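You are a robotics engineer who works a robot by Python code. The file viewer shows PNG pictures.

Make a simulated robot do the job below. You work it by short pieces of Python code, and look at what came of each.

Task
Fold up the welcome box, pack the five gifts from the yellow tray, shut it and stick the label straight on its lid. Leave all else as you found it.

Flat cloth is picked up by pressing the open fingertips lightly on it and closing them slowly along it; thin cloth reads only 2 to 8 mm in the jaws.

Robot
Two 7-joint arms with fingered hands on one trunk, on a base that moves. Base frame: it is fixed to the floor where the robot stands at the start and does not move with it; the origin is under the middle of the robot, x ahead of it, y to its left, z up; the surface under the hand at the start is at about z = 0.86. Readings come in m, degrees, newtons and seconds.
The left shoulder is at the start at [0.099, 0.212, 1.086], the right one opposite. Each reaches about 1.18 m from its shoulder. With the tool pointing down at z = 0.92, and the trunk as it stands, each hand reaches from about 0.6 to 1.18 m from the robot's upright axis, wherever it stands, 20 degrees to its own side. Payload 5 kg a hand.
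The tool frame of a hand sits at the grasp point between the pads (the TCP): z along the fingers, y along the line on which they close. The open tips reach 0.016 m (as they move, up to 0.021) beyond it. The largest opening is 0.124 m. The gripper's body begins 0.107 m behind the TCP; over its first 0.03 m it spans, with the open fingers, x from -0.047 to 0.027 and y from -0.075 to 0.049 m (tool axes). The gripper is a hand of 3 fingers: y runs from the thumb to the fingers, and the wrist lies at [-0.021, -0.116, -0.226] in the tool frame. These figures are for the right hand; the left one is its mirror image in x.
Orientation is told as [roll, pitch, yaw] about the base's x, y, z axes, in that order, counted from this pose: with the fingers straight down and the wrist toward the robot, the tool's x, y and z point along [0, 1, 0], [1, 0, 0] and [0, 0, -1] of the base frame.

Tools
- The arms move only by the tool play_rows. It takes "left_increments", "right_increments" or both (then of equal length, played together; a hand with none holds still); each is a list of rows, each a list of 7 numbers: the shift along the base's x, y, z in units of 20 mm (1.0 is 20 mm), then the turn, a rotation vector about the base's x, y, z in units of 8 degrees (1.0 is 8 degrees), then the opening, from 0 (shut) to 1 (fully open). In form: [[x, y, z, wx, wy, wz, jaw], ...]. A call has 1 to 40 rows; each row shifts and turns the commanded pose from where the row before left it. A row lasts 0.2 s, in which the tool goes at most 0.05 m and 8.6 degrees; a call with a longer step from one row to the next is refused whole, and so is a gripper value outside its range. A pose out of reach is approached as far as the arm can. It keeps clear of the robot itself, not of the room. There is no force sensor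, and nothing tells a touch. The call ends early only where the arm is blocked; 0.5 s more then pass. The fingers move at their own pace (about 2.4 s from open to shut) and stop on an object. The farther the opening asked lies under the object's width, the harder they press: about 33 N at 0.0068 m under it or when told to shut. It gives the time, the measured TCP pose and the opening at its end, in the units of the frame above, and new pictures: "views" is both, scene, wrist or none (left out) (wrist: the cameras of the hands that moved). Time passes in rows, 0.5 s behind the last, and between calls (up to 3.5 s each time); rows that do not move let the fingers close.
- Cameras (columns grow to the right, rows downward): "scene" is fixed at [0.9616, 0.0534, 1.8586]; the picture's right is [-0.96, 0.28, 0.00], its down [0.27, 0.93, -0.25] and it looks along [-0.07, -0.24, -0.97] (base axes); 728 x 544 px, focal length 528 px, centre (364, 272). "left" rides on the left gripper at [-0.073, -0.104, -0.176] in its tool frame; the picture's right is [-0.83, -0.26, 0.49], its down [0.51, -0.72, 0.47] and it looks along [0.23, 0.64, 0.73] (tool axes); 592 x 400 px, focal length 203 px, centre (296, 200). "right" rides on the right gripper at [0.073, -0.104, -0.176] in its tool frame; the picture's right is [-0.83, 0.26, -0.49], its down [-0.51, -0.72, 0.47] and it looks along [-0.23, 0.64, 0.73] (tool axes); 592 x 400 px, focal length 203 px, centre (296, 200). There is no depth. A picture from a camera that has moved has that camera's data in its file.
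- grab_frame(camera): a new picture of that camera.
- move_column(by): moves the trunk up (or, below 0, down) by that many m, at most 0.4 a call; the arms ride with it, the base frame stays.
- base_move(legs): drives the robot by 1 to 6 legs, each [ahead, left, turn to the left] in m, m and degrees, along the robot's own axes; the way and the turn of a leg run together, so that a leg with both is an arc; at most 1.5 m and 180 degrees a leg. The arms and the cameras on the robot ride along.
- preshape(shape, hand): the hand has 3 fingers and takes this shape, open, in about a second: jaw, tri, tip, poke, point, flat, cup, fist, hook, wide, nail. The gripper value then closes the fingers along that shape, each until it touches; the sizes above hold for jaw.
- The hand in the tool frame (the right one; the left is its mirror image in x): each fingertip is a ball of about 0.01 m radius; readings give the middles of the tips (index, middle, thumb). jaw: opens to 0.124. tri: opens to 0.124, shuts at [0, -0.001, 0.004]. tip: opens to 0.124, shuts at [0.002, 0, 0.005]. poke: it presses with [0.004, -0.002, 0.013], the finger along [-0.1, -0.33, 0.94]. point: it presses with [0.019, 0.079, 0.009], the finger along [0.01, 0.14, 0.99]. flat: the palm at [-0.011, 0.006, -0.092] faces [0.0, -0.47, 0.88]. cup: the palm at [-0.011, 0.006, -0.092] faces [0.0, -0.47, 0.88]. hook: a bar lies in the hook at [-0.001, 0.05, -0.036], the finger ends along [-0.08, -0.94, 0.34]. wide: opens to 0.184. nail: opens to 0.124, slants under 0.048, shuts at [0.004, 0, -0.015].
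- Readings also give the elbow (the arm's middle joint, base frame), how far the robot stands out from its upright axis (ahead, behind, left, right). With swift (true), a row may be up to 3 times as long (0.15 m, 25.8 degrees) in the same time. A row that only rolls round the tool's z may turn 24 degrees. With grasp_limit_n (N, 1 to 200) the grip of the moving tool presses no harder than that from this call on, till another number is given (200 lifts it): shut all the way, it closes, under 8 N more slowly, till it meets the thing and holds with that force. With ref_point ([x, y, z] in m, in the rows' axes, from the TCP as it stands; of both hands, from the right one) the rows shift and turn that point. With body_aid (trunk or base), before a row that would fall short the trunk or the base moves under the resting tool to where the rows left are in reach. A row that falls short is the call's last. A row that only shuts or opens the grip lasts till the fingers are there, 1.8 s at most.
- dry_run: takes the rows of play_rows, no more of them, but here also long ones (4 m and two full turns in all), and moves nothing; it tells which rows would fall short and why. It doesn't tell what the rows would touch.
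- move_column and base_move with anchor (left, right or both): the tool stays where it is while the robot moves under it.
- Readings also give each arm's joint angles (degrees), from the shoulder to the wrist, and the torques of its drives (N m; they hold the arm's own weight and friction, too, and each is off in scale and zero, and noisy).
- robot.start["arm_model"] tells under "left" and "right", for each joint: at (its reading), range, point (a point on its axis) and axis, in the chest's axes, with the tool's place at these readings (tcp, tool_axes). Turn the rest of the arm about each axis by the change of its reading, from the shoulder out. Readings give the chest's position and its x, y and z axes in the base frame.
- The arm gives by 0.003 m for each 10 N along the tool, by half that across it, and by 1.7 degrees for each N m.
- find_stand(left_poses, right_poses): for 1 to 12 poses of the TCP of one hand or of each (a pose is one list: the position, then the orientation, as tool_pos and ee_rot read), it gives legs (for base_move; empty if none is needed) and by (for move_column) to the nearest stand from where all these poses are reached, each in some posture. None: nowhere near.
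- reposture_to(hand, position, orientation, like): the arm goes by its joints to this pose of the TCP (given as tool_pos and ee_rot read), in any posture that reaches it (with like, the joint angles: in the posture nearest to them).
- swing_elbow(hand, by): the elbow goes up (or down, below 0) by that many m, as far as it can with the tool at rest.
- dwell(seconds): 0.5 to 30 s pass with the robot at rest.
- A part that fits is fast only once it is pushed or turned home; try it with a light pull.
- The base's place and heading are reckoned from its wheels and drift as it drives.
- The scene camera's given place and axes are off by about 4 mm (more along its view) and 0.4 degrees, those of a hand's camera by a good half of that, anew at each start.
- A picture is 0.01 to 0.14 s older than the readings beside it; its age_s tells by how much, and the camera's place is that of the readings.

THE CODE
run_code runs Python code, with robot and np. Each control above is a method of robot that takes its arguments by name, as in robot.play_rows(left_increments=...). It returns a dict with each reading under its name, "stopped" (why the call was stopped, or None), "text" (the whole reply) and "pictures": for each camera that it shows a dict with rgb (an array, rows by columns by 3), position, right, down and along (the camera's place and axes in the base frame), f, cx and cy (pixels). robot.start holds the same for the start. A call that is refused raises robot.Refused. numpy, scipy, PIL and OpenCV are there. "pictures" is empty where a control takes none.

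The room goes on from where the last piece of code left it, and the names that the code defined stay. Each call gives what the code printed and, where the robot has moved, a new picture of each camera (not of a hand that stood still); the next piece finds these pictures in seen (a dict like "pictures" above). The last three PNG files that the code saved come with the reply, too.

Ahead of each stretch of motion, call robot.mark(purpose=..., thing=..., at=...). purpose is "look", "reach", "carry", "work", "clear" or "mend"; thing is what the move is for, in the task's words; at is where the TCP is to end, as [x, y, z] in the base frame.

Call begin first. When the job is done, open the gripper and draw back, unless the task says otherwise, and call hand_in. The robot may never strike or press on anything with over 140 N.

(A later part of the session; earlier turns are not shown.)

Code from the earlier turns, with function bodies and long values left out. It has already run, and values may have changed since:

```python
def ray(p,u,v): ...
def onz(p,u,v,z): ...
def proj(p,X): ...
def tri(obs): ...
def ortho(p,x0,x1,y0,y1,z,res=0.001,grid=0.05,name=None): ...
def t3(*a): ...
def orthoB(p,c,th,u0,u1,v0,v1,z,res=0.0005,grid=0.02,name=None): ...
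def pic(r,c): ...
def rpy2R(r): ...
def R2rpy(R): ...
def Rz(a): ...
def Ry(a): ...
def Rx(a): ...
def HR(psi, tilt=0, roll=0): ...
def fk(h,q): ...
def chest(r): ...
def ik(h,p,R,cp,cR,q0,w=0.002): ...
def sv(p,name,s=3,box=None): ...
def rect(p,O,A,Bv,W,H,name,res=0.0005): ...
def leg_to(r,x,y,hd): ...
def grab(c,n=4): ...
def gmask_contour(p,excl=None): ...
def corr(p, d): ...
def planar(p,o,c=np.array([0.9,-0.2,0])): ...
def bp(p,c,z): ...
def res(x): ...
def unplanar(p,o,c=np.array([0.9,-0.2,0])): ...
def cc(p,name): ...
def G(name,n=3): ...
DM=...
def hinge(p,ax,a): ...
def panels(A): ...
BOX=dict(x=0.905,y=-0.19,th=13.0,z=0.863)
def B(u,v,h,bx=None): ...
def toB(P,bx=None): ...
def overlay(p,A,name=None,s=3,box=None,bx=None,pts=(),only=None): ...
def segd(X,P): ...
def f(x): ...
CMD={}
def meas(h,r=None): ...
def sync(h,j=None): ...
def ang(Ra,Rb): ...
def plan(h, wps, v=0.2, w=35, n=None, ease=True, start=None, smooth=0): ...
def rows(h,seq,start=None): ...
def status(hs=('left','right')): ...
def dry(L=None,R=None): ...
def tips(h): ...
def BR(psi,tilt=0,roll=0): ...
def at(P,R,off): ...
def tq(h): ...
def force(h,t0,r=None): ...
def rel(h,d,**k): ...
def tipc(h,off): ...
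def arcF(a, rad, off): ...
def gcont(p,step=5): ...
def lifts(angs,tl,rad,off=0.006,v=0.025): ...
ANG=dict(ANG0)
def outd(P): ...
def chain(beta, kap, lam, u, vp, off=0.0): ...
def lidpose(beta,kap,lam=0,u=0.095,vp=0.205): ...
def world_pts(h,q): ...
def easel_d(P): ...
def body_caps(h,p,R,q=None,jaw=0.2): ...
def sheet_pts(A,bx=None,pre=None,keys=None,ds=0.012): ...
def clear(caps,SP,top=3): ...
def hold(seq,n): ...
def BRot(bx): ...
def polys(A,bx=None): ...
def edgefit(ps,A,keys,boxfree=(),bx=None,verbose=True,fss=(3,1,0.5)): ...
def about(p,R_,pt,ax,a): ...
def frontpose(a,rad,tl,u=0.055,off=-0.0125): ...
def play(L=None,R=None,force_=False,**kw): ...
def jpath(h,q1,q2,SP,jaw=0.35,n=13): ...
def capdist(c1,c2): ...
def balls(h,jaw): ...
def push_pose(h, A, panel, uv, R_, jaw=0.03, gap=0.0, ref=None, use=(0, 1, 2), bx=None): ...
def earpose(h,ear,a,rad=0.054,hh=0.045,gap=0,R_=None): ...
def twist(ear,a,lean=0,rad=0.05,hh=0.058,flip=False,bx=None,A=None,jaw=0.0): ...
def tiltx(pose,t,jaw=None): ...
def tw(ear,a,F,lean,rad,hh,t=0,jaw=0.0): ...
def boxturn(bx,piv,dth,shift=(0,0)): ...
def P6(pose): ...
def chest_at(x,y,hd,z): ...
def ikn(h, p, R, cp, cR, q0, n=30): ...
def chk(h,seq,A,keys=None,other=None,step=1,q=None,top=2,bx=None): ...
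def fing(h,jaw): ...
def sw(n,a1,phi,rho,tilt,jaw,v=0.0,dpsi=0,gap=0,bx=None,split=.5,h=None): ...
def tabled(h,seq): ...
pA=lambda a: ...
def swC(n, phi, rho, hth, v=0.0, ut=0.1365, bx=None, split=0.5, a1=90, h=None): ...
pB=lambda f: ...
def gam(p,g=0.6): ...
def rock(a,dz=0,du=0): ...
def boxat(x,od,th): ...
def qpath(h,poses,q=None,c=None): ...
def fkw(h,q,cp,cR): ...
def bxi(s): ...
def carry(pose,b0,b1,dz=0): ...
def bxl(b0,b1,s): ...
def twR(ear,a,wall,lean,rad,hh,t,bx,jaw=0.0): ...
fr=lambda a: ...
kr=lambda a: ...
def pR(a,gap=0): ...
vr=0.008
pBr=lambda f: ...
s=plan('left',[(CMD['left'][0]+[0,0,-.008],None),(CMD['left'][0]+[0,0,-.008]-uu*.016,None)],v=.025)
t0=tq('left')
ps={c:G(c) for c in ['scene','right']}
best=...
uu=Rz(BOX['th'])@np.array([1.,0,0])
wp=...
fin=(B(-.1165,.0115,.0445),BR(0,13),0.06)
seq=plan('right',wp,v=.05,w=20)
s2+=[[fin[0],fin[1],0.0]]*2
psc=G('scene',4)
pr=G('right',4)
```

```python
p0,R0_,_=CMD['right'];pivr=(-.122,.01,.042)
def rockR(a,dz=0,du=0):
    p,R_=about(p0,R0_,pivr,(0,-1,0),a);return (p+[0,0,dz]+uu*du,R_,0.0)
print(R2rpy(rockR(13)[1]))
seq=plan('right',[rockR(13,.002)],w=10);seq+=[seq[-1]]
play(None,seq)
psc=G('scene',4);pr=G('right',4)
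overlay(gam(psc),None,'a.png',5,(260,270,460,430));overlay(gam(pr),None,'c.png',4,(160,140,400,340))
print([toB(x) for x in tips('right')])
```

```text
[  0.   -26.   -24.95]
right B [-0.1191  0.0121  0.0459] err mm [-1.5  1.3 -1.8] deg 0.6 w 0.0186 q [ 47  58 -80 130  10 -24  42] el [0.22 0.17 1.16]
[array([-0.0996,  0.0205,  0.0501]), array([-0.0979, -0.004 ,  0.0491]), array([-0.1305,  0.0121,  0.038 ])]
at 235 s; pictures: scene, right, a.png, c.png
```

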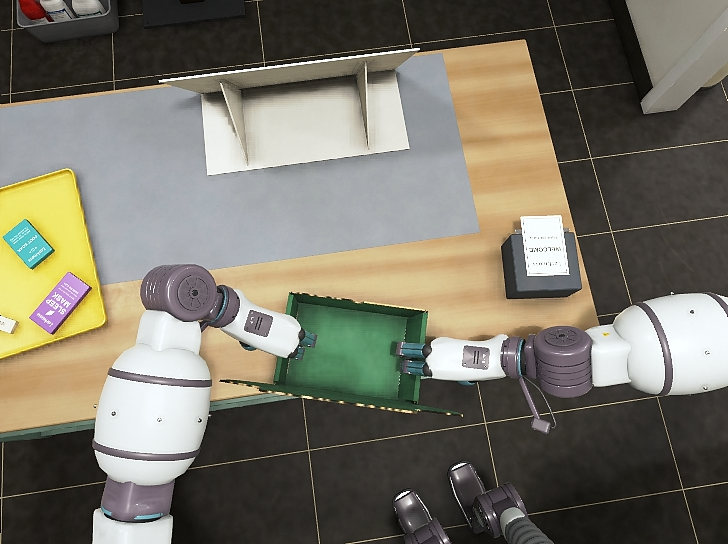

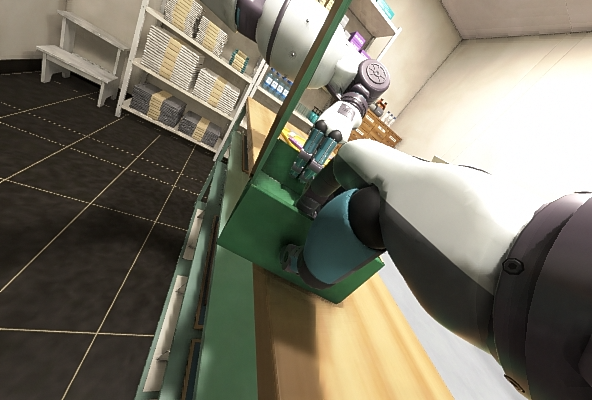

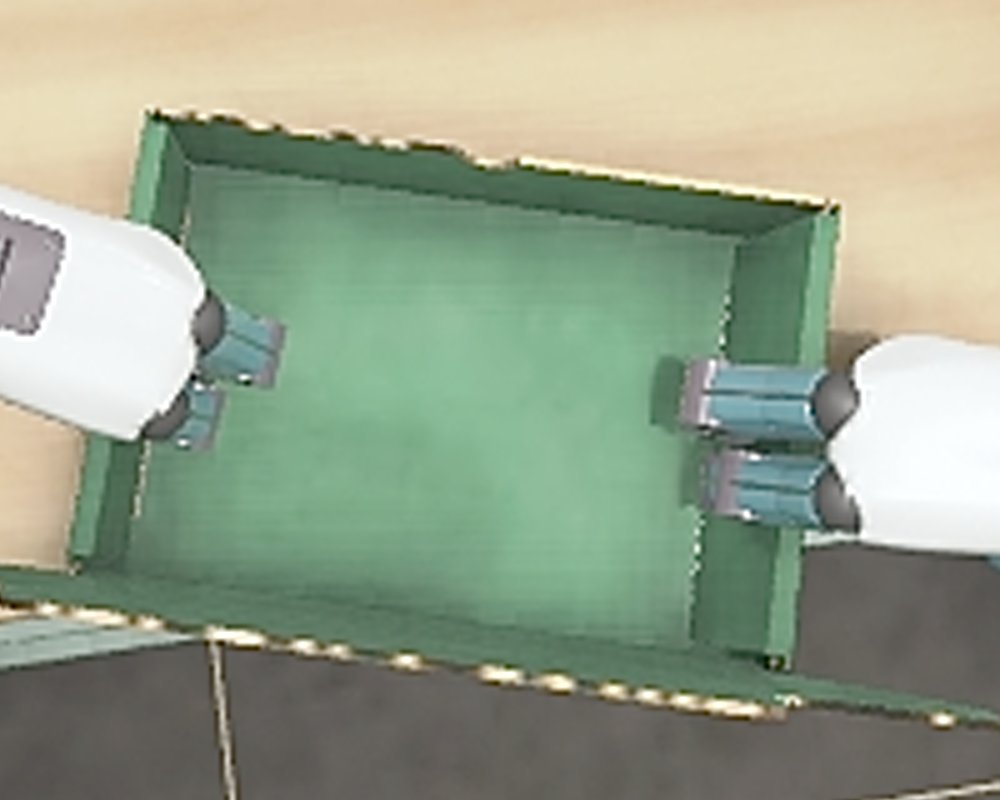

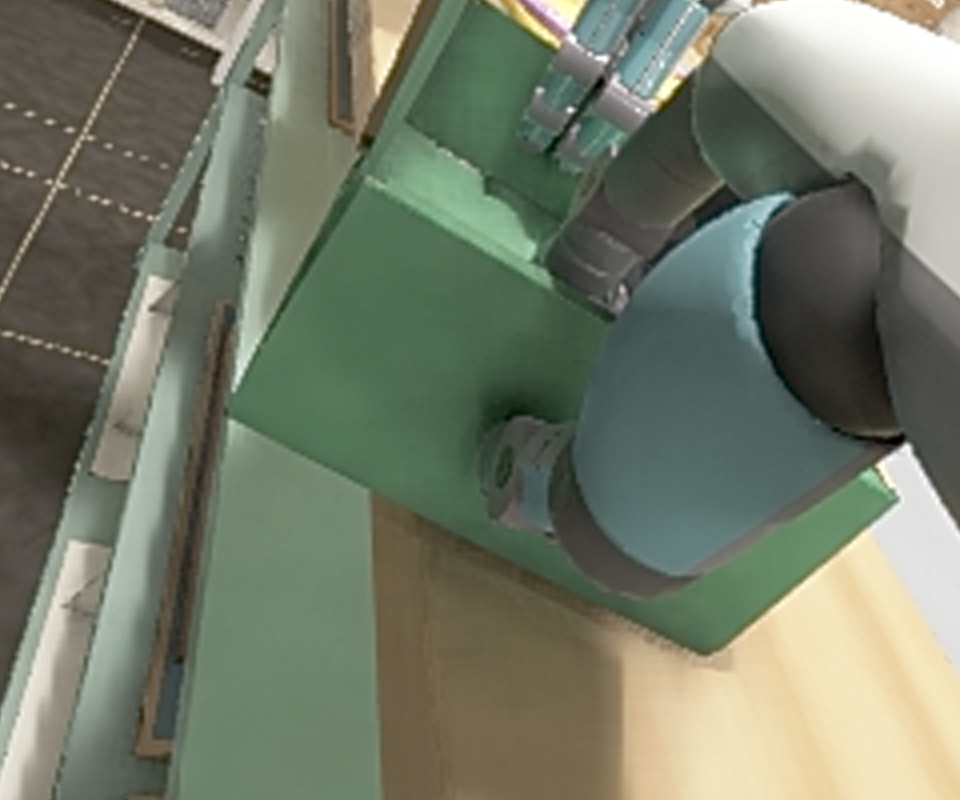

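```python
BOX.update(x=.9378,y=-.0490,th=-24.8)
low=(B(-.113,.0115,.031),BR(0,0),0.26)
c=CMD['right']
seq=[[c[0],c[1],.24]]+plan('right',[low],v=.03,w=22,start=[c[0],c[1],.24])
shut=(B(-.1145,.0115,.032),BR(0,0),0.0)
seq+=plan('right',[shut],start=seq[-1],n=3)+[list(shut)]
robot.mark(purpose='mend',thing='tabs of the right side wall',at=[float(x) for x in shut[0]])
play(None,seq,grasp_limit_n=35)
print([toB(x) for x in tips('right')])
psc=G('scene',4);overlay(gam(psc),None,'a.png',5,(260,270,460,430))
```

```text
right B [-0.1181  0.0113  0.0303] err mm [-3.4  1.3 -1.7] deg 0.2 w 0.0163 q [ 67  49 -93 128  38 -50  33] el [0.29 0.07 1.2 ]
[array([-0.1066,  0.0189,  0.0283]), array([-0.105 , -0.0039,  0.0278]), array([-0.1288,  0.0127,  0.0289])]
at 239 s; pictures: scene, right, a.png
```

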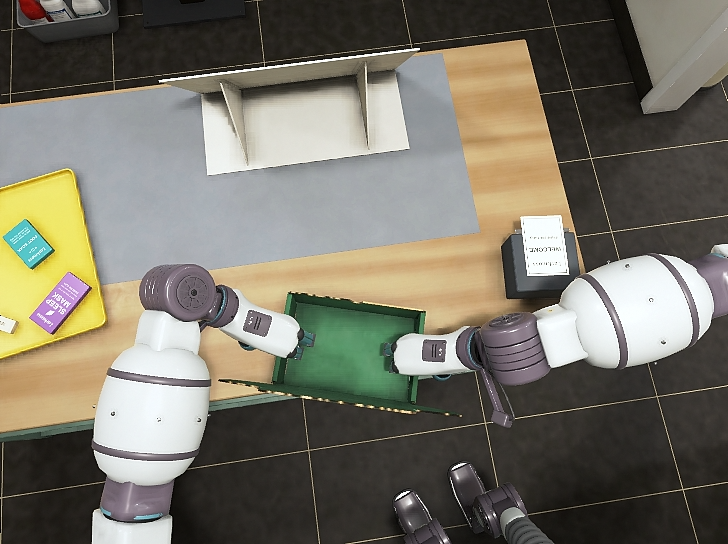

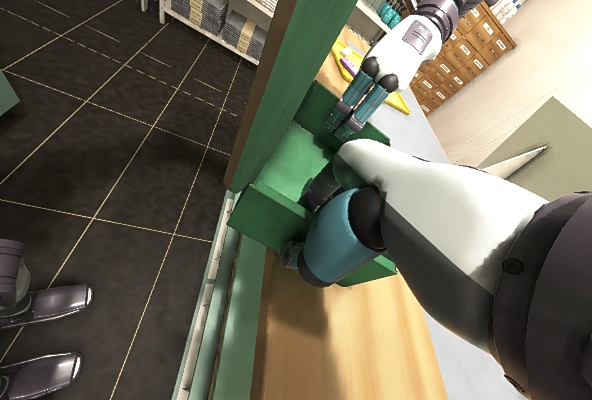

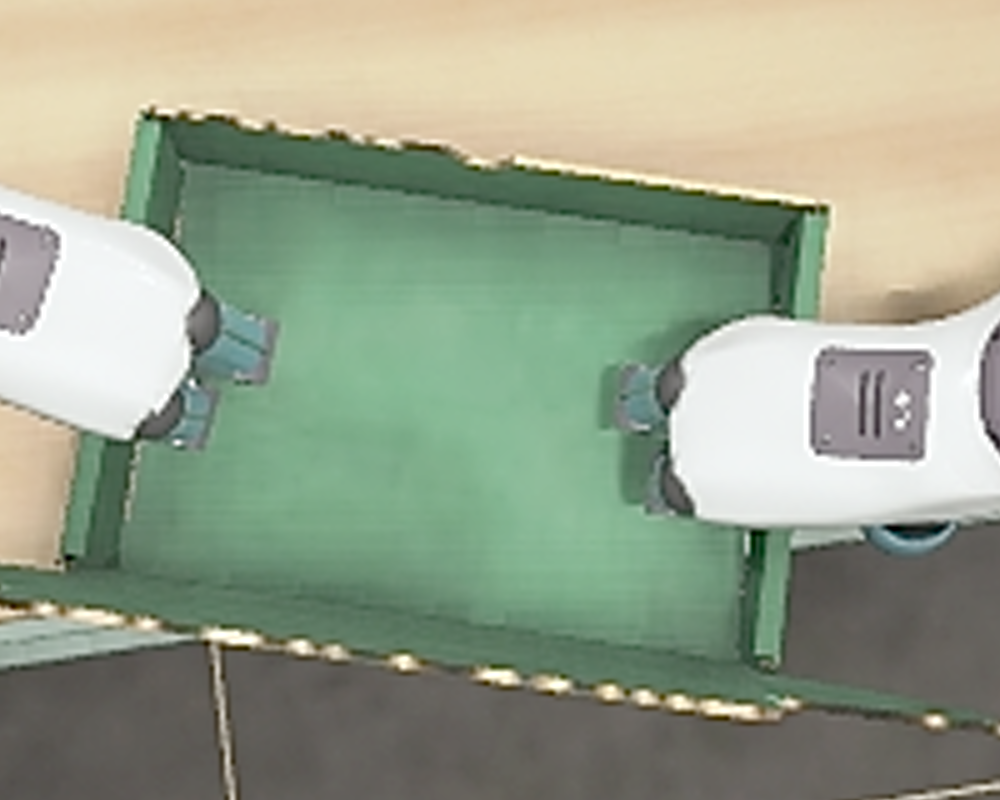

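```python
import os;print(sorted(os.listdir('.')))
ANG.update(R1=90,R2=90,R3=90,FR=90,KR=90,F=90,K=87,lid=0)
VK=DM['b']+DM['hb'];VL=VK+DM['ll']
def ppose(panel,A,uv,z,flip=False,bx=None,jaw=0.0,t=0):
    bx=bx or BOX;T=panels(A)[panel][0];Q=Rz(bx['th'])@T[:3,:3]
    P=B(*(T@np.array([uv[0],uv[1],-0.0015,1]))[:3],bx=bx);z=Q@np.array(z,float);y=Q@np.array([0,0,-1. if flip else 1.])
    R_=np.array([np.cross(y,z),y,z]).T
    return tiltx((P-R_@np.array([0,0,.004]),R_,jaw),t)
def wing(n,a,lid,lam,bx=None,rad=.042,al=.108,jaw=0.0,K=None):
    s=1 if n=='L' else -1;l=np.radians(lam)
    return ppose('W'+n,dict(ANG,lid=lid,K=K or ANG['K'],**{'W'+n:a}),(s*(.111+rad),VK+al),(-s*np.sin(l),-np.cos(l),0),bx=bx,jaw=jaw)
def tuckp(s,T,lid,lam,flip,bx=None,rho=.045,uu_=.088,jaw=0.0):
    l=np.radians(lam);return ppose('T',dict(ANG,lid=lid,T=T),(s*uu_,VL+rho),(-s*np.cos(l),-np.sin(l),0),flip,bx,jaw)
def chest_at(x,y,hd,z):
    zs=[1.0986,1.2901,1.3773];ah=np.interp(z,zs,[.0824,.0385,-.017]);tl=np.interp(z,zs,[36.16,23.07,7.74])
    return np.array([x,y,z])+Rz(hd)@np.array([ah,0,0]),Rz(hd)@Ry(tl)
def caps_at(h,q,c,jaw):
    cp,cR=c;a,b,pts,_=fk(h,q);p=cp+cR@a;R_=cR@b;W=cp+np.array(pts)@cR.T
    cs=body_caps(h,p,R_,None,jaw);a,b_=W[5],W[4]
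    cs['fore']=(a+(b_-a)*.4,a+(b_-a)*.72,.068);cs['fore2']=(W[5],W[3],.045);cs['elbow']=(W[3],W[3],.07);return cs,W
def rep(h,poses,c,q0,As=None,bx=None,keys=None):
    q=np.array(q0,float);out=qpath(h,poses,q,c)
    for i,((qq,e),ps_) in enumerate(zip(out,poses)):
        cs,W=caps_at(h,np.array(qq,float),c,ps_[2])
        cl=clear({k:v for k,v in cs.items() if k not in('idx1','mid1','thumb1')},sheet_pts(As[i] if isinstance(As,list) else As,bx=bx[i] if isinstance(bx,list) else bx,keys=keys),1) if As else ''
        print('  ',h[0],qq,e,cl,'low',round(min(min(a[2],b_[2])-r_ for k,(a,b_,r_) in cs.items())-.86,3),'eas',round(min(easel_d(x)-r_ for a,b_,r_ in cs.values() for x in(a,b_)),2))
QH=[50,45,-65,115,70,-55,0]
c=chest_at(1.05,.40,-85,1.375)
for th in (5,):
    bx=dict(x=1.08,y=-.15,th=th,z=.863)
    st_=[(0,0,20),(50,0,20),(100,0,20),(100,25,15),(100,48,0)]
    for h,n in(('left','L'),('right','R')):
        rep(h,[wing(n,a,l,lam,bx) for a,l,lam in st_],c,QH,[dict(ANG,WL=a,WR=a,lid=l) for a,l,lam in st_],bx,['lid','T'])
    for h,s in(('left',1),('right',-1)):
      for flip in(False,True):
        print('tuck',h,flip)
        rep(h,[tuckp(s,T,35,20,flip,bx) for T in(0,45,85)],c,QH,[dict(ANG,WL=90,WR=90,lid=35,T=T) for T in(0,45,85)],bx,['lid','WL','WR'])
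```

```text
['.link', '.mark', '.new', '.shown', 'a.png', 'b.png', 'c.png', 'l.png', 'now.json', 'o.png', 'pics', 'printed.txt', 'r.png', 'start_left.png', 'start_right.png', 'start_scene.png', 'w104.png', 'w96.png']
   l [35, 62, -42, 144, 35, -71, 75] 0.001 [(0.051, 'hand', 'T')] low 0.208 eas 0.45
   l [48, 58, -46, 124, 82, -62, 8] 0.0 [(0.047, 'hand', 'T')] low 0.207 eas 0.39
   l [61, 41, -53, 105, 102, -90, -37] 0.0 [(0.044, 'hand', 'T')] low 0.212 eas 0.32
   l [62, 32, -55, 83, 112, -101, -39] 0.0 [(0.031, 'hand', 'T')] low 0.173 eas 0.22
   l [62, 27, -55, 69, 115, -105, -43] 0.0 [(0.006, 'hand', 'T')] low 0.141 eas 0.2
   r [34, 69, -41, 144, 38, -64, 75] 0.0 [(0.045, 'hand', 'T')] low 0.213 eas 0.36
   r [47, 62, -44, 123, 87, -60, 3] 0.0 [(0.051, 'hand', 'T')] low 0.217 eas 0.3
   r [60, 44, -52, 106, 104, -91, -40] 0.0 [(0.035, 'hand', 'T')] low 0.212 eas 0.22
   r [62, 35, -54, 83, 113, -102, -41] 0.0 [(0.033, 'hand', 'T')] low 0.178 eas 0.08
   r [62, 30, -55, 69, 116, -106, -45] 0.0 [(0.007, 'hand', 'T')] low 0.14 eas 0.03
tuck left False
   l [46, 58, -46, 119, 84, -45, 86] 0.0 [(0.068, 'hand', 'lid')] low 0.221 eas 0.32
   l [56, 49, -51, 100, 108, -73, 101] 0.0 [(0.066, 'hand', 'WL')] low 0.184 eas 0.31
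   l [58, 41, -56, 83, 126, -92, 118] 0.0 [(0.033, 'hand', 'WL')] low 0.133 eas 0.26
tuck left True
   l [49, 28, -32, 78, 141, -108, -128] 0.0 [(0.074, 'hand', 'lid')] low 0.136 eas 0.29
   l [44, 25, -35, 67, 160, -99, -100] 0.0 [(0.068, 'hand', 'lid')] low 0.066 eas 0.31
   l [30, 24, -27, 74, 164, -79, -72] 0.0 [(0.053, 'hand', 'WL')] low -0.016 eas 0.31
tuck right False
   r [46, 62, -47, 118, 91, -42, 80] 0.0 [(0.062, 'hand', 'lid')] low 0.22 eas 0.23
   r [56, 52, -53, 99, 111, -73, 97] 0.0 [(0.051, 'hand', 'WR')] low 0.168 eas 0.15
   r [59, 44, -58, 82, 129, -93, 115] 0.0 [(0.031, 'hand', 'WR')] low 0.132 eas 0.07
tuck right True
   r [48, 30, -31, 77, 142, -110, -129] 0.0 [(0.064, 'hand', 'lid')] low 0.137 eas 0.06
   r [44, 27, -35, 66, 162, -102, -100] 0.0 [(0.063, 'hand', 'lid')] low 0.065 eas 0.11
   r [30, 25, -25, 73, 164, -81, -70] 0.0 [(0.051, 'hand', 'WR')] low -0.014 eas 0.22
at 239 s; pictures: none, as the robot has not moved
```

View /workdir/runs/start0/start_left.png

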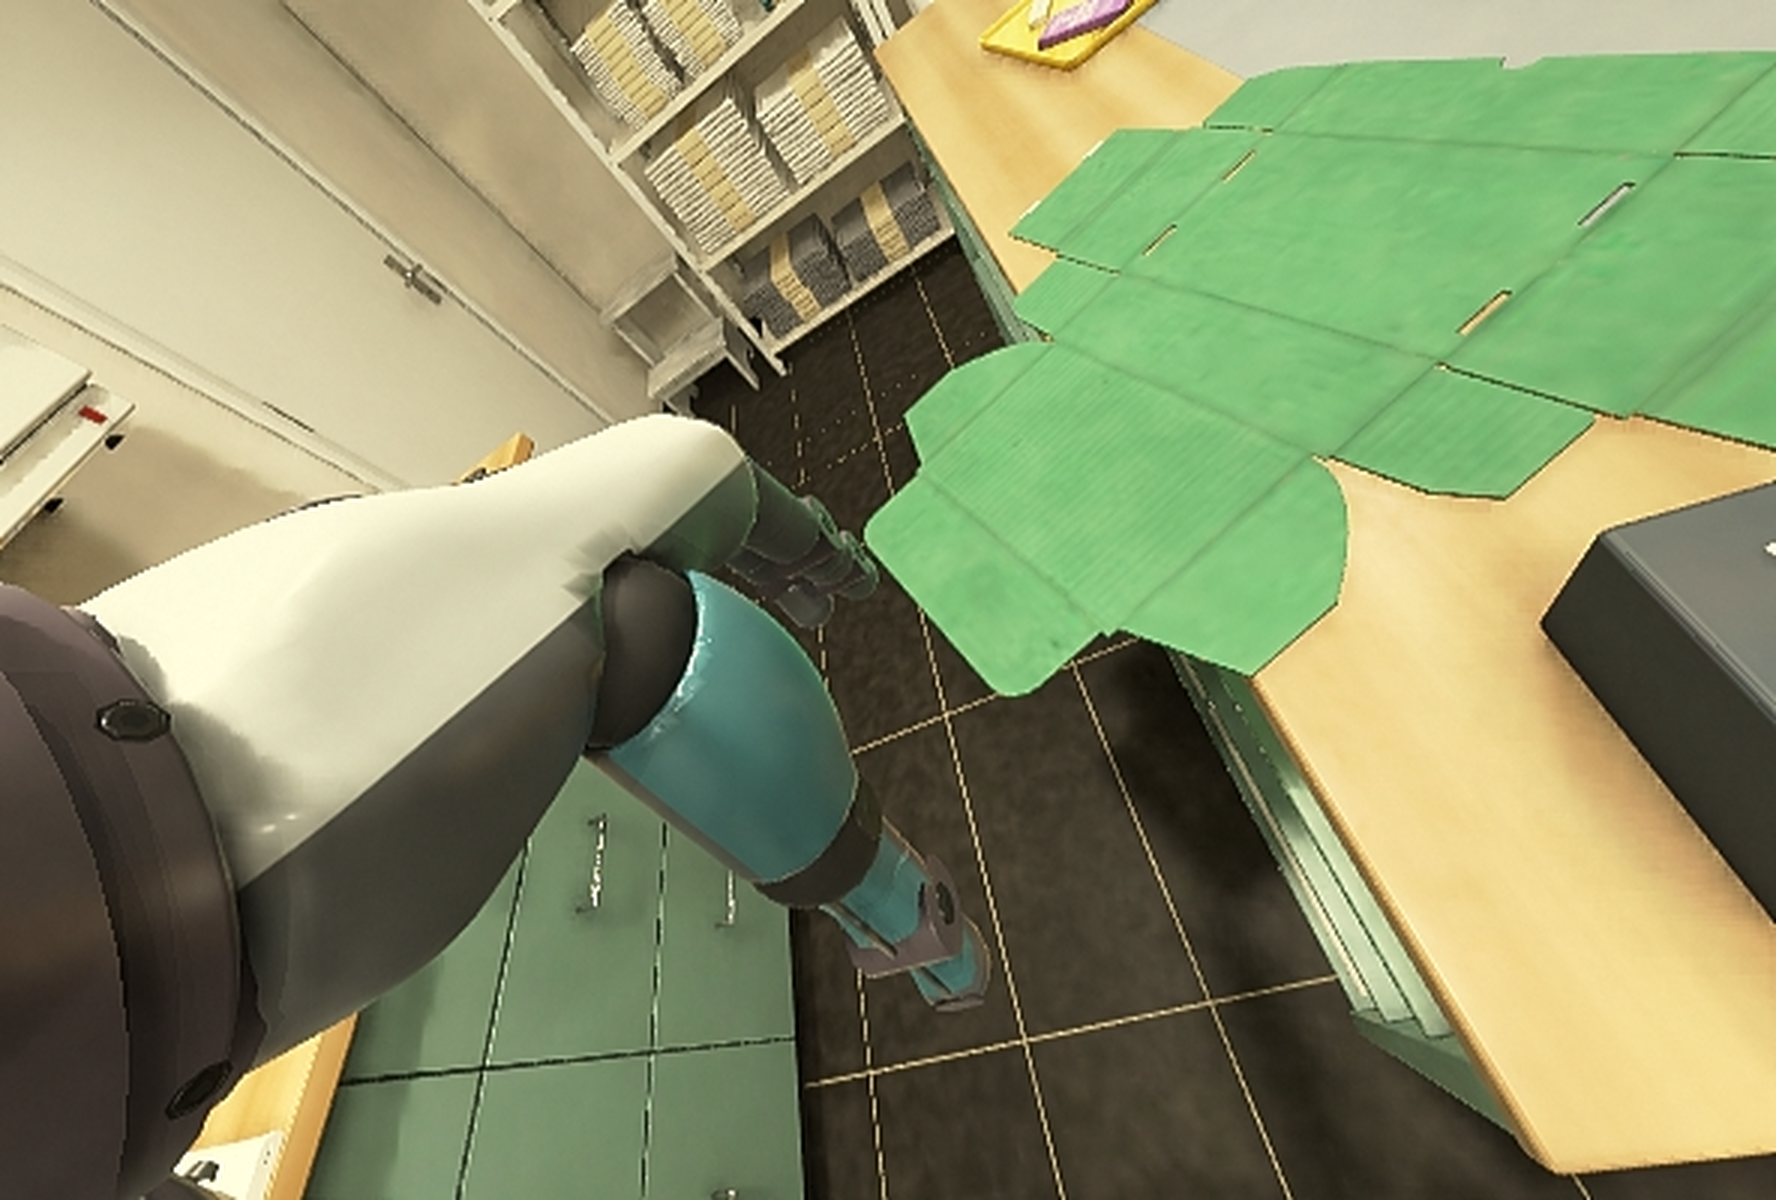

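View /workdir/runs/start0/start_scene.png

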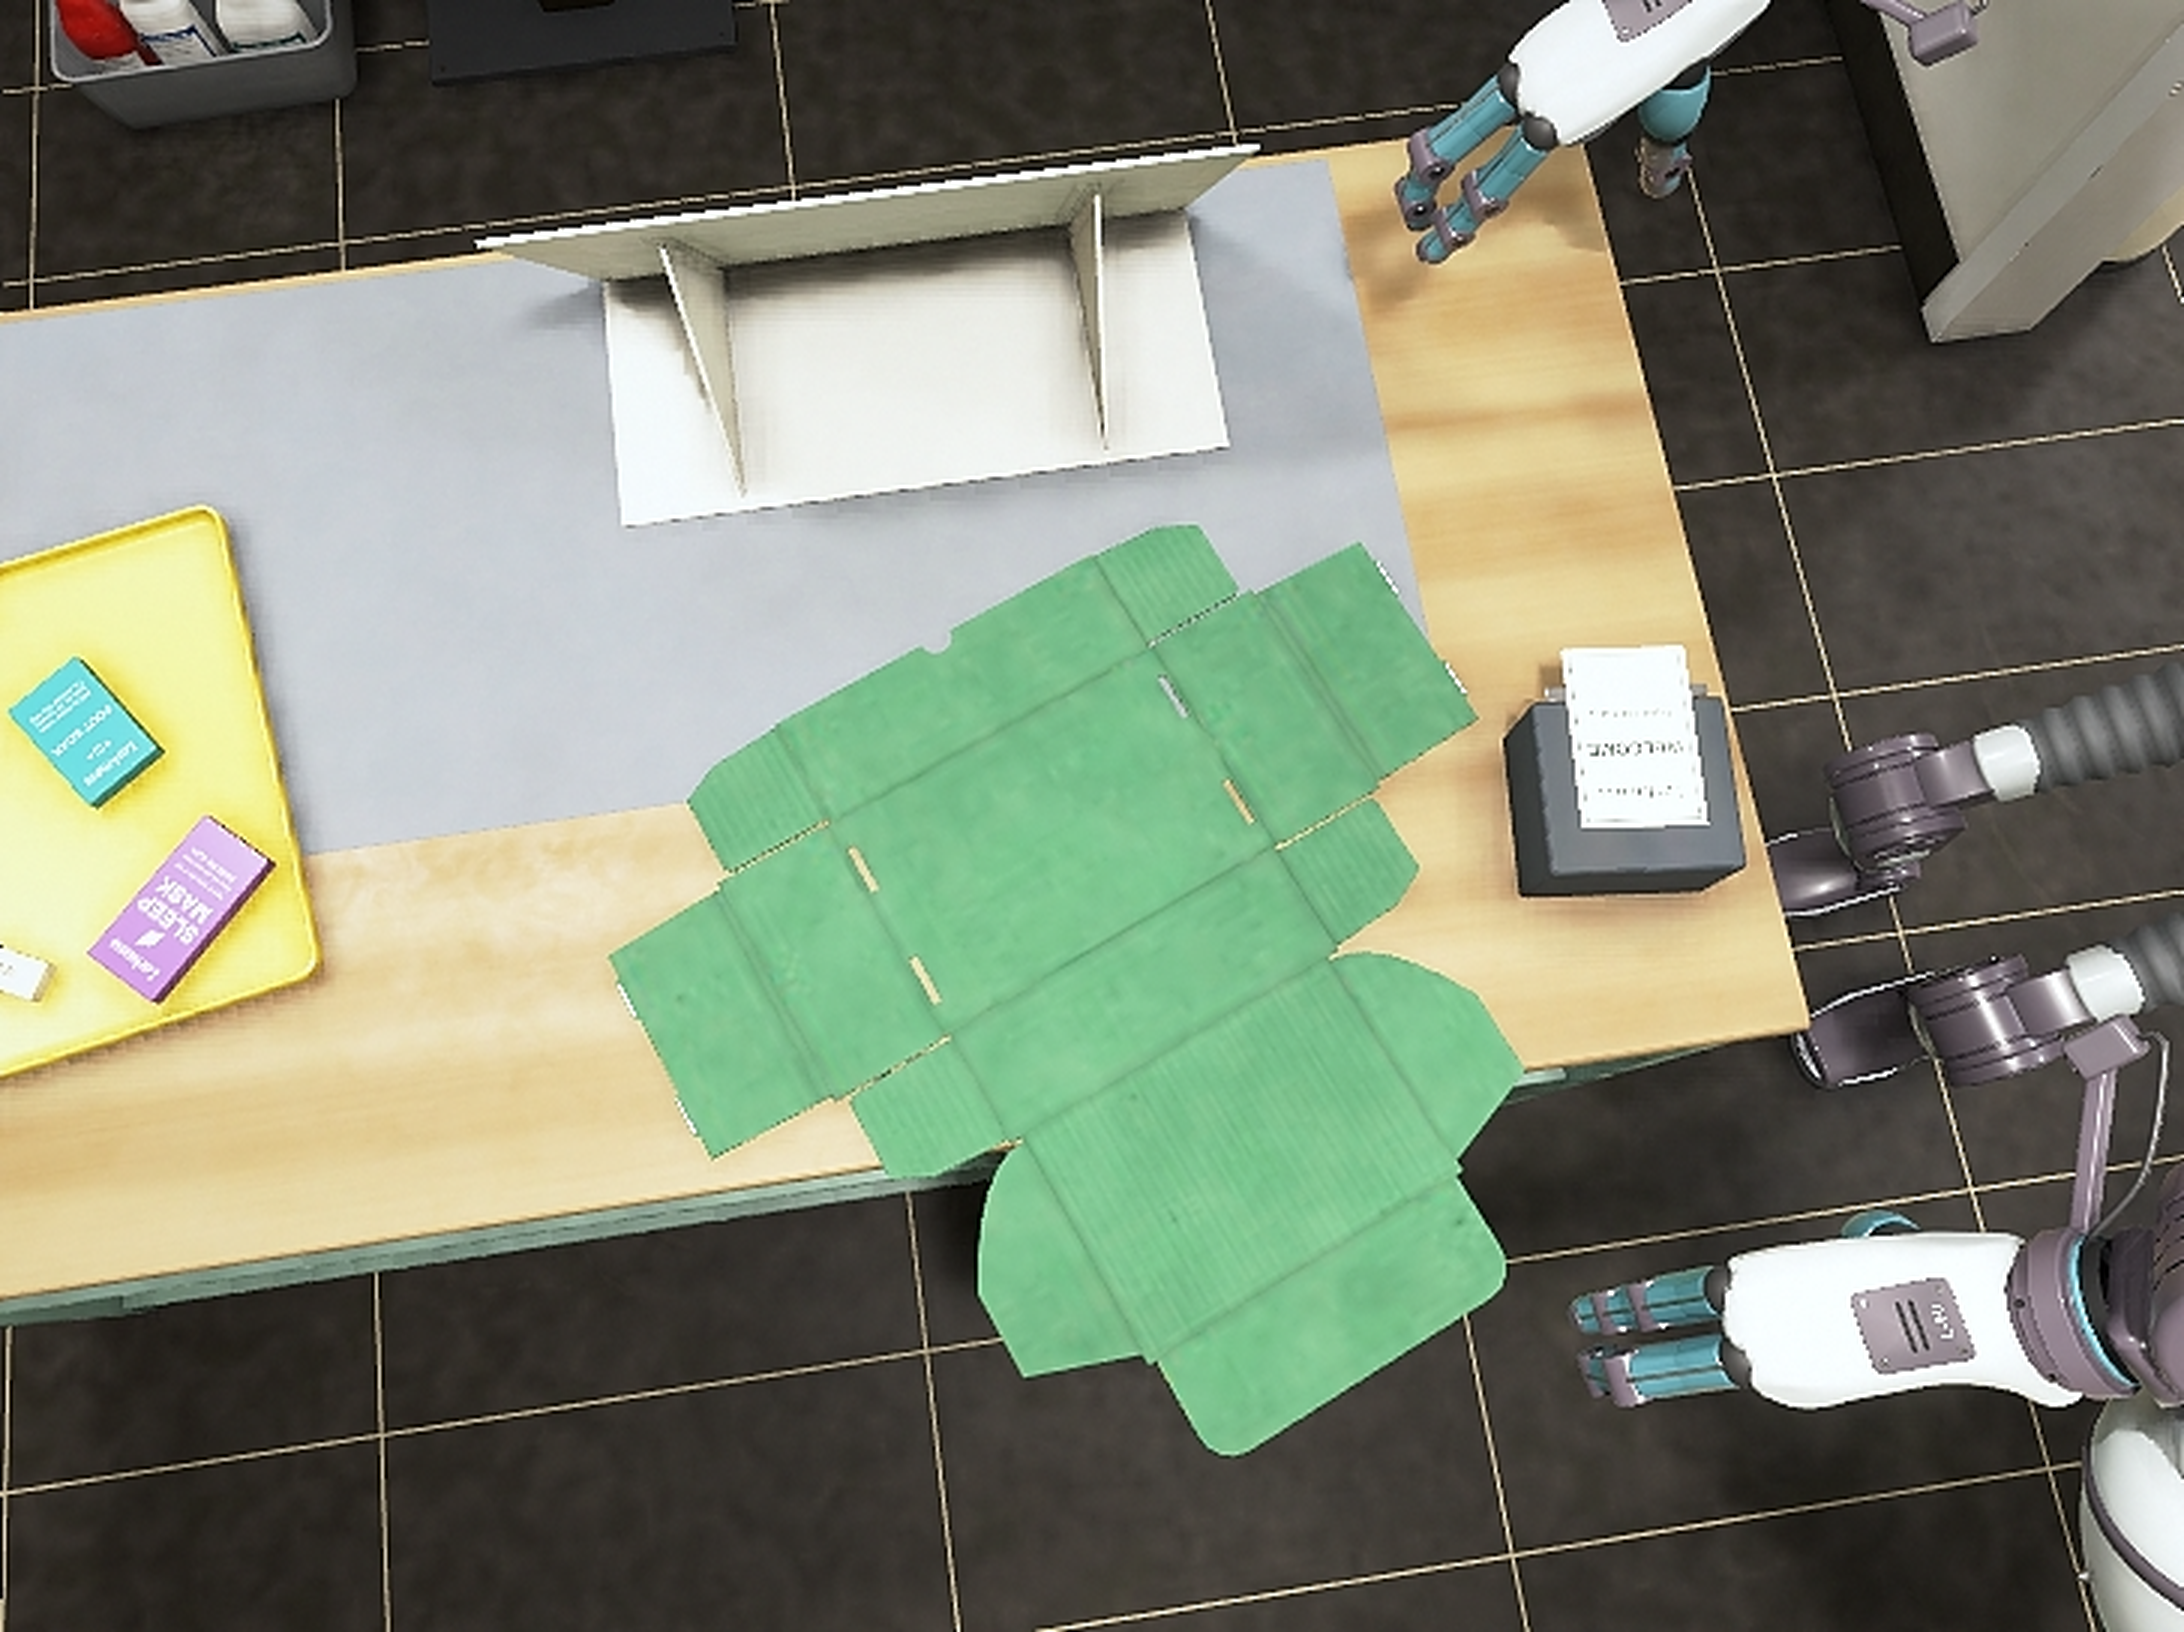

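View /workdir/runs/start0/start_right.png

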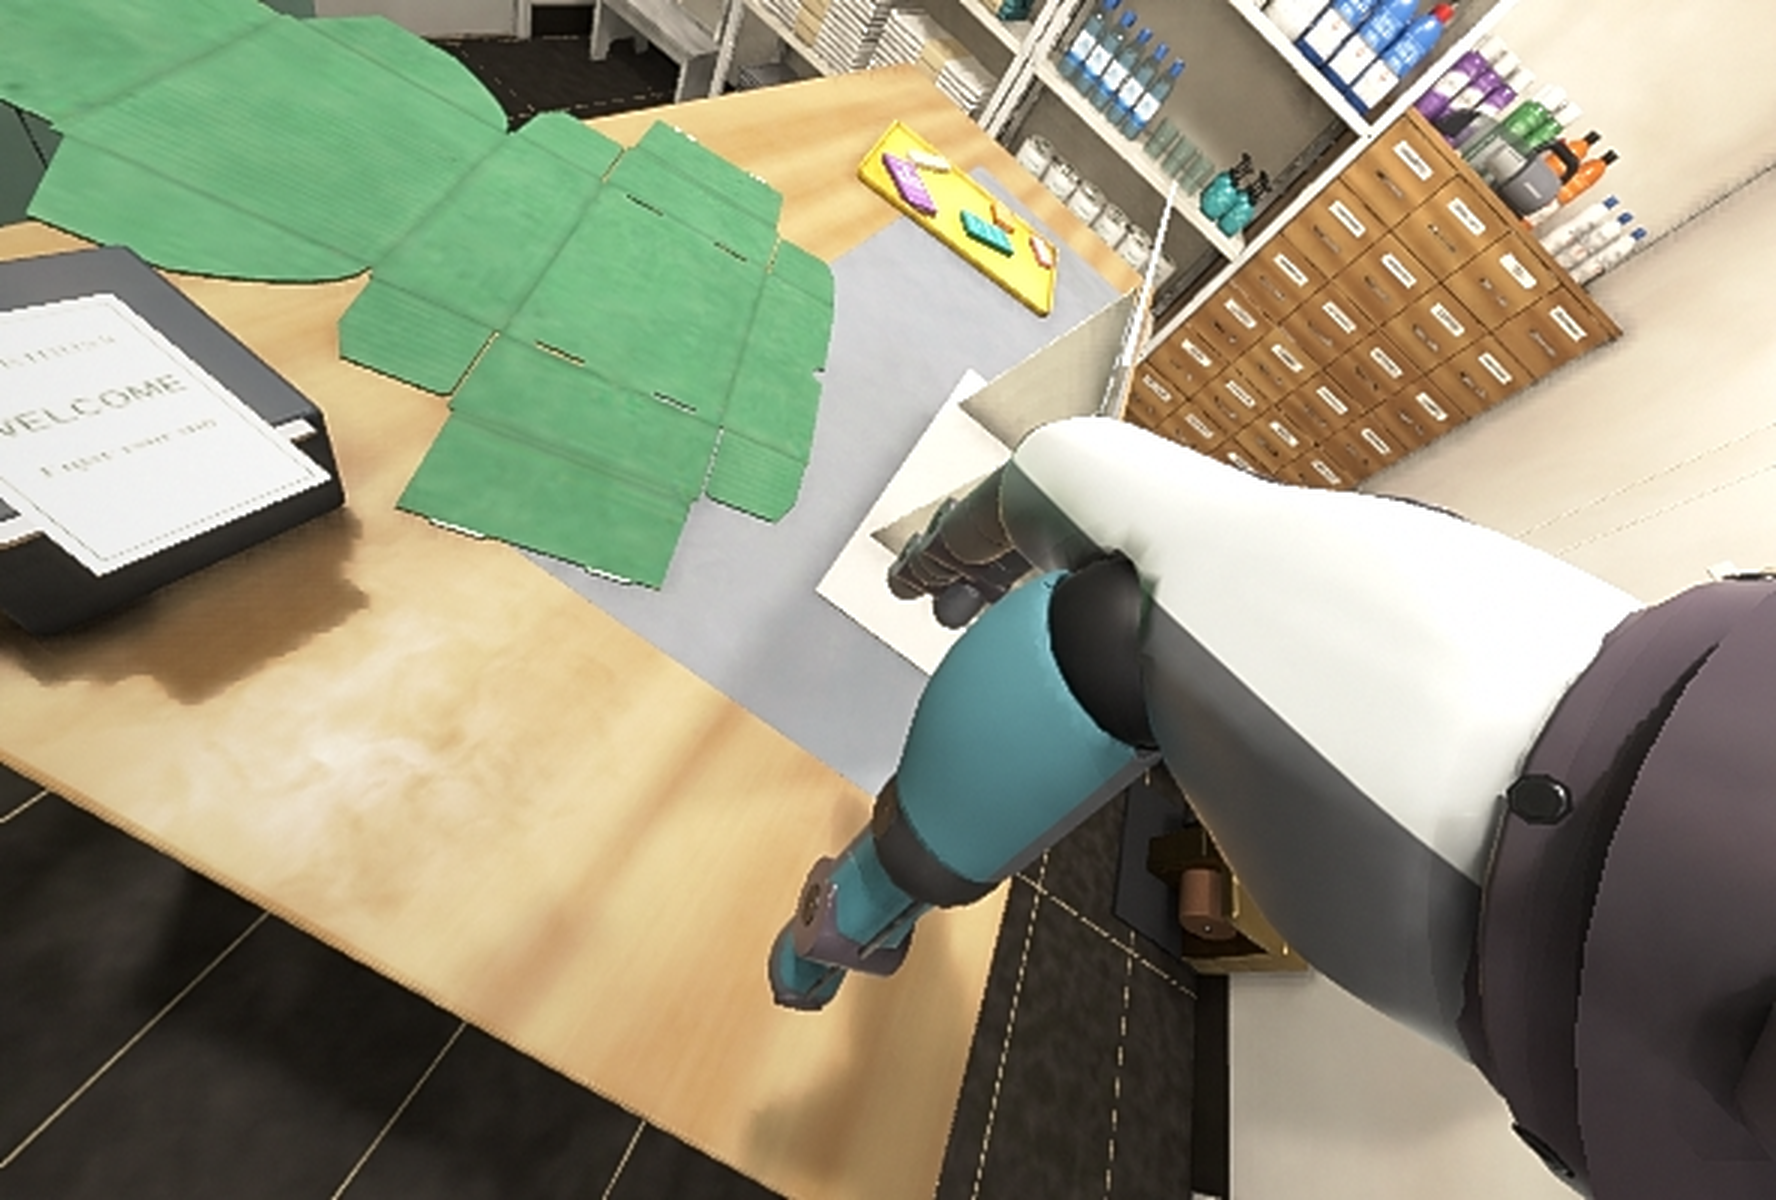

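```python
psc=G('scene',6)
overlay(psc,None,'a.png',8,(0,210,110,350))
def rectfit(P):
    P=np.array(P)[:,:2];c=P.mean(0);e1=((P[1]-P[0])+(P[2]-P[3]))/2;e2=((P[3]-P[0])+(P[2]-P[1]))/2
    return c.round(4),round(np.linalg.norm(e1),4),round(np.degrees(np.arctan2(e1[1],e1[0])),1),round(np.linalg.norm(e2),4),round(np.degrees(np.arctan2(e2[1],e2[0])),1)
for nm,px in(('purple',[(205,818),(268,862),(150,998),(90,953)]),('teal',[(75,660),(10,712),(92,803),(158,748)])):
    print(nm,rectfit([onz(psc,u/3,v/3,0.885) for u,v in px]))
print('tray',[onz(psc,u/3,v/3,0.875).round(3) for u,v in[(212,503),(322,975),(0,1080),(0,565)]])
for st in [(1.05,.40,-85,1.375),(1.10,.38,-85,1.25),(1.15,.36,-90,1.29),(1.2,.34,-95,1.3)]:
    c=chest_at(*st);print(st)
    P=[(np.array([1.46,-.27,.875]),HR(-165),.6),(np.array([1.49,-.41,.875]),HR(-55),.6),(np.array([1.585,-.50,.875]),HR(-90),.5),(np.array([1.585,-.50,.875]),HR(-150),.5)]
    rep('left',P,c,QH)
    for th in(8,25,40):
        bx=dict(x=1.08,y=-.16,th=th,z=.863)
        print(' th',th);rep('left',[(B(u,0,h,bx),HR(th+180),.6) for u,h in[(-.04,.014),(.04,.014)]],c,QH,ANG,bx,['lid','T','WL'])
```

```text
purple (array([ 1.4393, -0.2946]), np.float64(0.0508), np.float64(129.3), np.float64(0.1053), np.float64(38.1))
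teal (array([ 1.4795, -0.4273]), np.float64(0.0512), np.float64(27.9), np.float64(0.0863), np.float64(119.0))
tray [array([ 1.379, -0.568,  0.875]), array([ 1.366, -0.229,  0.875]), array([ 1.566, -0.222,  0.875]), array([ 1.521, -0.564,  0.875])]
(1.05, 0.4, -85, 1.375)
   l [57, 49, -55, 70, 101, -70, -73] 0.0  low 0.033 eas 0.41
   l [57, 37, -51, 72, 25, -68, 60] 0.0  low 0.042 eas 0.27
   l [70, 27, -45, 27, 62, -45, -17] 0.0  low 0.031 eas 0.39
   l [77, 22, -33, 9, 78, -63, -94] 0.038  low 0.049 eas 0.4
 th 8
   l [58, 31, -70, 99, 74, -59, -30] 0.0 [(-0.014, 'cam', 'lid')] low 0.039 eas 0.27
   l [57, 39, -69, 102, 79, -58, -36] 0.0 [(-0.015, 'cam', 'WL')] low 0.038 eas 0.3
 th 25
   l [56, 32, -70, 103, 61, -56, -8] 0.0 [(-0.02, 'cam', 'lid')] low 0.036 eas 0.3
   l [54, 42, -68, 109, 64, -54, -11] 0.0 [(-0.01, 'cam', 'WL')] low 0.042 eas 0.35
 th 40
   l [54, 32, -67, 105, 47, -58, 10] 0.0 [(-0.009, 'cam', 'lid')] low 0.046 eas 0.3
   l [50, 42, -67, 114, 48, -57, 11] 0.0 [(-0.014, 'cam', 'WL')] low 0.032 eas 0.37
(1.1, 0.38, -85, 1.25)
   l [72, 59, -47, 97, 98, -72, -54] 0.0  low 0.04 eas 0.4
   l [73, 44, -46, 97, 27, -88, 65] 0.0  low 0.035 eas 0.28
   l [80, 44, -44, 72, 53, -62, 12] 0.0  low 0.039 eas 0.39
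   l [91, 33, -40, 39, 85, -81, -71] 0.0  low 0.038 eas 0.42
 th 8
   l [77, 29, -64, 117, 69, -72, -12] 0.0 [(-0.014, 'cam', 'lid')] low 0.038 eas 0.28
   l [75, 38, -61, 121, 74, -70, -17] 0.0 [(-0.016, 'cam', 'WL')] low 0.04 eas 0.3
 th 25
   l [75, 29, -63, 120, 56, -73, 7] 0.0 [(-0.014, 'cam', 'lid')] low 0.04 eas 0.3
   l [72, 39, -60, 127, 59, -71, 5] 0.0 [(-0.011, 'cam', 'WL')] low 0.041 eas 0.35
 th 40
   l [72, 28, -62, 122, 45, -78, 22] 0.0 [(-0.016, 'cam', 'lid')] low 0.021 eas 0.32
   l [69, 37, -60, 132, 46, -77, 23] 0.0 [(-0.017, 'cam', 'WL')] low 0.031 eas 0.37
(1.15, 0.36, -90, 1.29)
   l [63, 64, -49, 103, 97, -63, -50] 0.0  low 0.032 eas 0.4
   l [64, 46, -44, 102, 24, -89, 70] 0.0  low 0.043 eas 0.27
   l [70, 50, -43, 80, 50, -60, 20] 0.0  low 0.042 eas 0.4
   l [78, 42, -40, 54, 87, -76, -64] 0.0  low 0.029 eas 0.43
 th 8
   l [71, 29, -66, 117, 62, -68, -7] 0.0 [(-0.017, 'cam', 'lid')] low 0.04 eas 0.28
   l [69, 39, -64, 122, 67, -66, -11] 0.0 [(-0.018, 'cam', 'WL')] low 0.037 eas 0.31
 th 25
   l [69, 29, -65, 120, 49, -71, 11] 0.0 [(-0.015, 'cam', 'lid')] low 0.042 eas 0.3
   l [65, 39, -63, 128, 51, -69, 10] 0.0 [(-0.017, 'cam', 'WL')] low 0.036 eas 0.35
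 th 40
   l [66, 28, -63, 122, 38, -77, 26] 0.0 [(-0.012, 'cam', 'lid')] low 0.042 eas 0.31
   l [62, 37, -62, 131, 38, -76, 27] 0.0 [(-0.01, 'cam', 'WL')] low 0.036 eas 0.36
(1.2, 0.34, -95, 1.3)
   l [58, 69, -50, 109, 95, -56, -44] 0.0  low 0.035 eas 0.4
   l [58, 49, -43, 107, 23, -92, 77] 0.0  low 0.039 eas 0.27
   l [62, 56, -42, 88, 47, -60, 30] 0.0  low 0.034 eas 0.4
   l [69, 50, -39, 66, 90, -71, -56] 0.0  low 0.035 eas 0.43
 th 8
   l [69, 29, -67, 117, 57, -68, -1] 0.0 [(-0.01, 'cam', 'lid')] low 0.041 eas 0.27
   l [66, 39, -65, 123, 61, -66, -4] 0.0 [(-0.013, 'cam', 'WL')] low 0.033 eas 0.3
 th 25
   l [65, 28, -65, 120, 44, -72, 17] 0.0 [(-0.015, 'cam', 'lid')] low 0.038 eas 0.3
   l [62, 38, -64, 129, 45, -70, 17] 0.0 [(-0.015, 'cam', 'WL')] low 0.039 eas 0.35
 th 40
   l [62, 27, -64, 122, 33, -79, 31] 0.0 [(-0.014, 'cam', 'lid')] low 0.029 eas 0.32
   l [58, 35, -63, 132, 32, -79, 33] 0.0 [(-0.014, 'cam', 'WL')] low 0.036 eas 0.37
at 239 s; pictures: a.png
```

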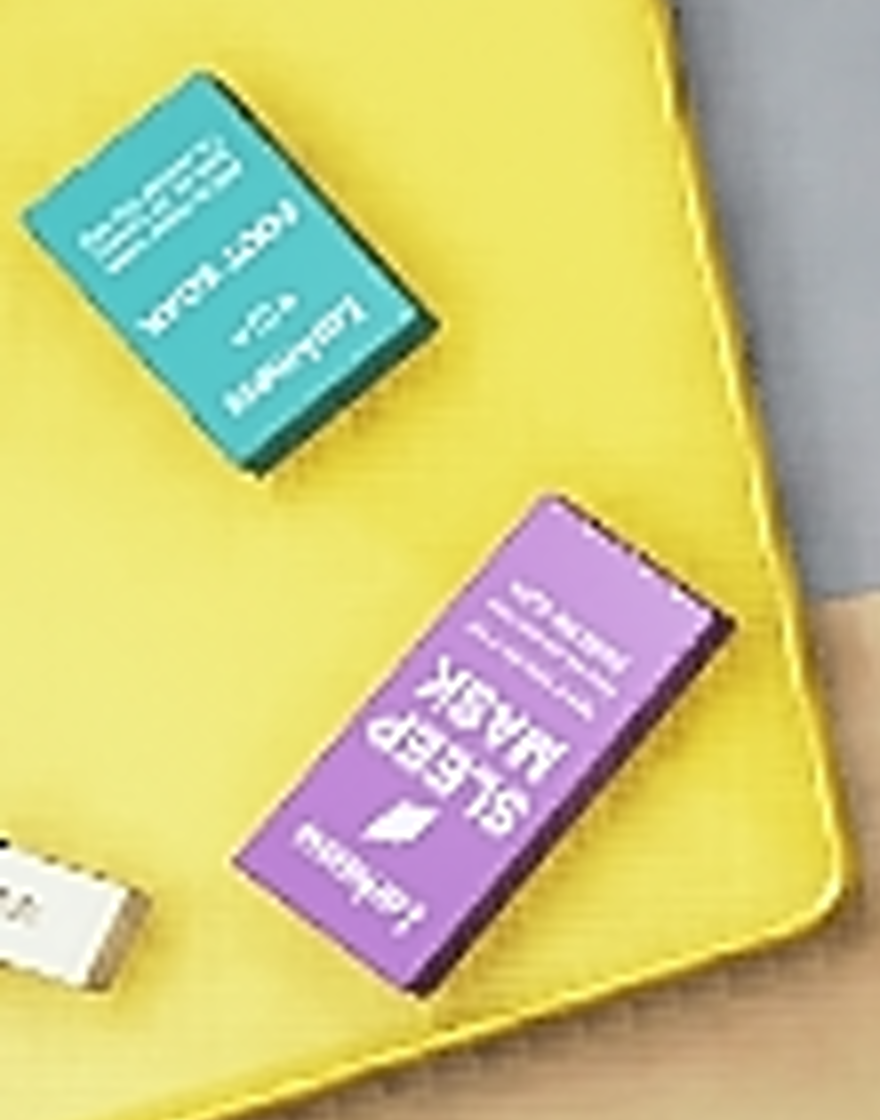

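```python
print(HR(180,0,15)[:,2])
for st in [(1.05,.40,-85,1.375),(1.15,.38,-90,1.375),(1.2,.37,-95,1.375),(1.3,.33,-100,1.375),(1.3,.33,-100,1.25)]:
    c=chest_at(*st);print(st)
    for x,th in((1.08,0),(1.08,12),(1.08,25),(1.0,12),(1.0,25)):
        bx=dict(x=x,y=-.16,th=th,z=.863)
        print(' x',x,'th',th);rep('left',[(B(u,0,h,bx),HR(th+180,0,-15),.6) for u,h in[(-.045,.014)]],c,QH,ANG,bx,['lid','T','WL'])
```

```text
[-0.     -0.2588 -0.9659]
(1.05, 0.4, -85, 1.375)
 x 1.08 th 0
   l [60, 25, -68, 86, 91, -72, -41] 0.0 [(-0.006, 'fore', 'WL')] low 0.036 eas 0.2
 x 1.08 th 12
   l [58, 28, -67, 90, 86, -65, -30] 0.0 [(0.031, 'fore', 'WL')] low 0.034 eas 0.23
 x 1.08 th 25
   l [57, 30, -67, 94, 79, -59, -16] 0.0 [(0.036, 'cam', 'lid')] low 0.038 eas 0.25
 x 1.0 th 12
   l [59, 20, -69, 87, 83, -64, -25] 0.0 [(0.036, 'cam', 'lid')] low 0.037 eas 0.22
 x 1.0 th 25
   l [58, 23, -69, 91, 74, -59, -10] 0.0 [(0.04, 'cam', 'lid')] low 0.033 eas 0.24
(1.15, 0.38, -90, 1.375)
 x 1.08 th 0
   l [59, 23, -70, 89, 86, -67, -32] 0.0 [(0.02, 'fore', 'WL')] low 0.028 eas 0.21
 x 1.08 th 12
   l [58, 25, -69, 92, 80, -62, -19] 0.0 [(0.041, 'cam', 'lid')] low 0.033 eas 0.23
 x 1.08 th 25
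   l [56, 27, -68, 96, 71, -57, -4] 0.0 [(0.04, 'cam', 'lid')] low 0.036 eas 0.25
 x 1.0 th 12
   l [59, 17, -71, 87, 76, -61, -16] 0.0 [(0.038, 'cam', 'lid')] low 0.027 eas 0.22
 x 1.0 th 25
   l [57, 19, -70, 91, 66, -58, 0] 0.0 [(0.04, 'cam', 'lid')] low 0.025 eas 0.24
(1.2, 0.37, -95, 1.375)
 x 1.08 th 0
   l [59, 23, -69, 90, 84, -65, -27] 0.0 [(0.041, 'fore', 'WL')] low 0.042 eas 0.2
 x 1.08 th 12
   l [57, 25, -69, 94, 76, -60, -13] 0.0 [(0.033, 'cam', 'lid')] low 0.033 eas 0.23
 x 1.08 th 25
   l [55, 27, -67, 98, 66, -57, 3] 0.0 [(0.038, 'cam', 'T')] low 0.042 eas 0.25
 x 1.0 th 12
   l [59, 17, -70, 88, 73, -60, -10] 0.0 [(0.04, 'cam', 'lid')] low 0.04 eas 0.21
 x 1.0 th 25
   l [56, 19, -69, 92, 62, -57, 6] 0.0 [(0.038, 'cam', 'lid')] low 0.029 eas 0.24
(1.3, 0.33, -100, 1.375)
 x 1.08 th 0
   l [58, 19, -71, 91, 77, -62, -16] 0.0 [(0.035, 'cam', 'lid')] low 0.031 eas 0.21
 x 1.08 th 12
   l [56, 21, -70, 95, 68, -58, -2] 0.0 [(0.033, 'cam', 'lid')] low 0.033 eas 0.23
 x 1.08 th 25
   l [54, 22, -68, 98, 56, -57, 14] 0.0 [(0.041, 'cam', 'lid')] low 0.039 eas 0.25
 x 1.0 th 12
   l [58, 12, -71, 86, 66, -58, -1] 0.0 [(0.04, 'cam', 'lid')] low 0.03 eas 0.21
 x 1.0 th 25
   l [55, 13, -69, 90, 54, -58, 16] 0.0 [(0.039, 'cam', 'lid')] low 0.029 eas 0.24
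(1.3, 0.33, -100, 1.25)
 x 1.08 th 0
   l [77, 20, -64, 108, 74, -73, -2] 0.0 [(0.032, 'cam', 'lid')] low 0.034 eas 0.21
 x 1.08 th 12
   l [75, 22, -62, 111, 65, -72, 11] 0.0 [(0.042, 'cam', 'lid')] low 0.026 eas 0.22
 x 1.08 th 25
   l [72, 22, -61, 115, 55, -73, 25] 0.0 [(0.032, 'cam', 'lid')] low 0.009 eas 0.26
 x 1.0 th 12
   l [77, 13, -64, 103, 62, -72, 12] 0.0 [(0.043, 'cam', 'lid')] low 0.027 eas 0.21
 x 1.0 th 25
   l [74, 13, -63, 107, 51, -73, 26] 0.0 [(0.035, 'cam', 'lid')] low 0.008 eas 0.24
at 239 s; pictures: none, as the robot has not moved
```

```python
c_=CMD['right'];p,_=meas('right')
seq=[[c_[0]-uu*.003,c_[1],0.1],[c_[0]-uu*.003,c_[1],0.28]]
robot.mark(purpose='clear',thing='right side wall of the welcome box',at=[float(x) for x in c_[0]+[0,0,.09]])
play(None,seq)
psc=G('scene',4);overlay(gam(psc),None,'a.png',5,(260,270,460,430))
```

```text
right B [-0.1182  0.0108  0.0309] err mm [-1.  -0.3 -1.1] deg 0.1 w 0.0353 q [ 67  49 -93 128  38 -49  33] el [0.29 0.07 1.2 ]
at 241 s; pictures: scene, right, a.png
```

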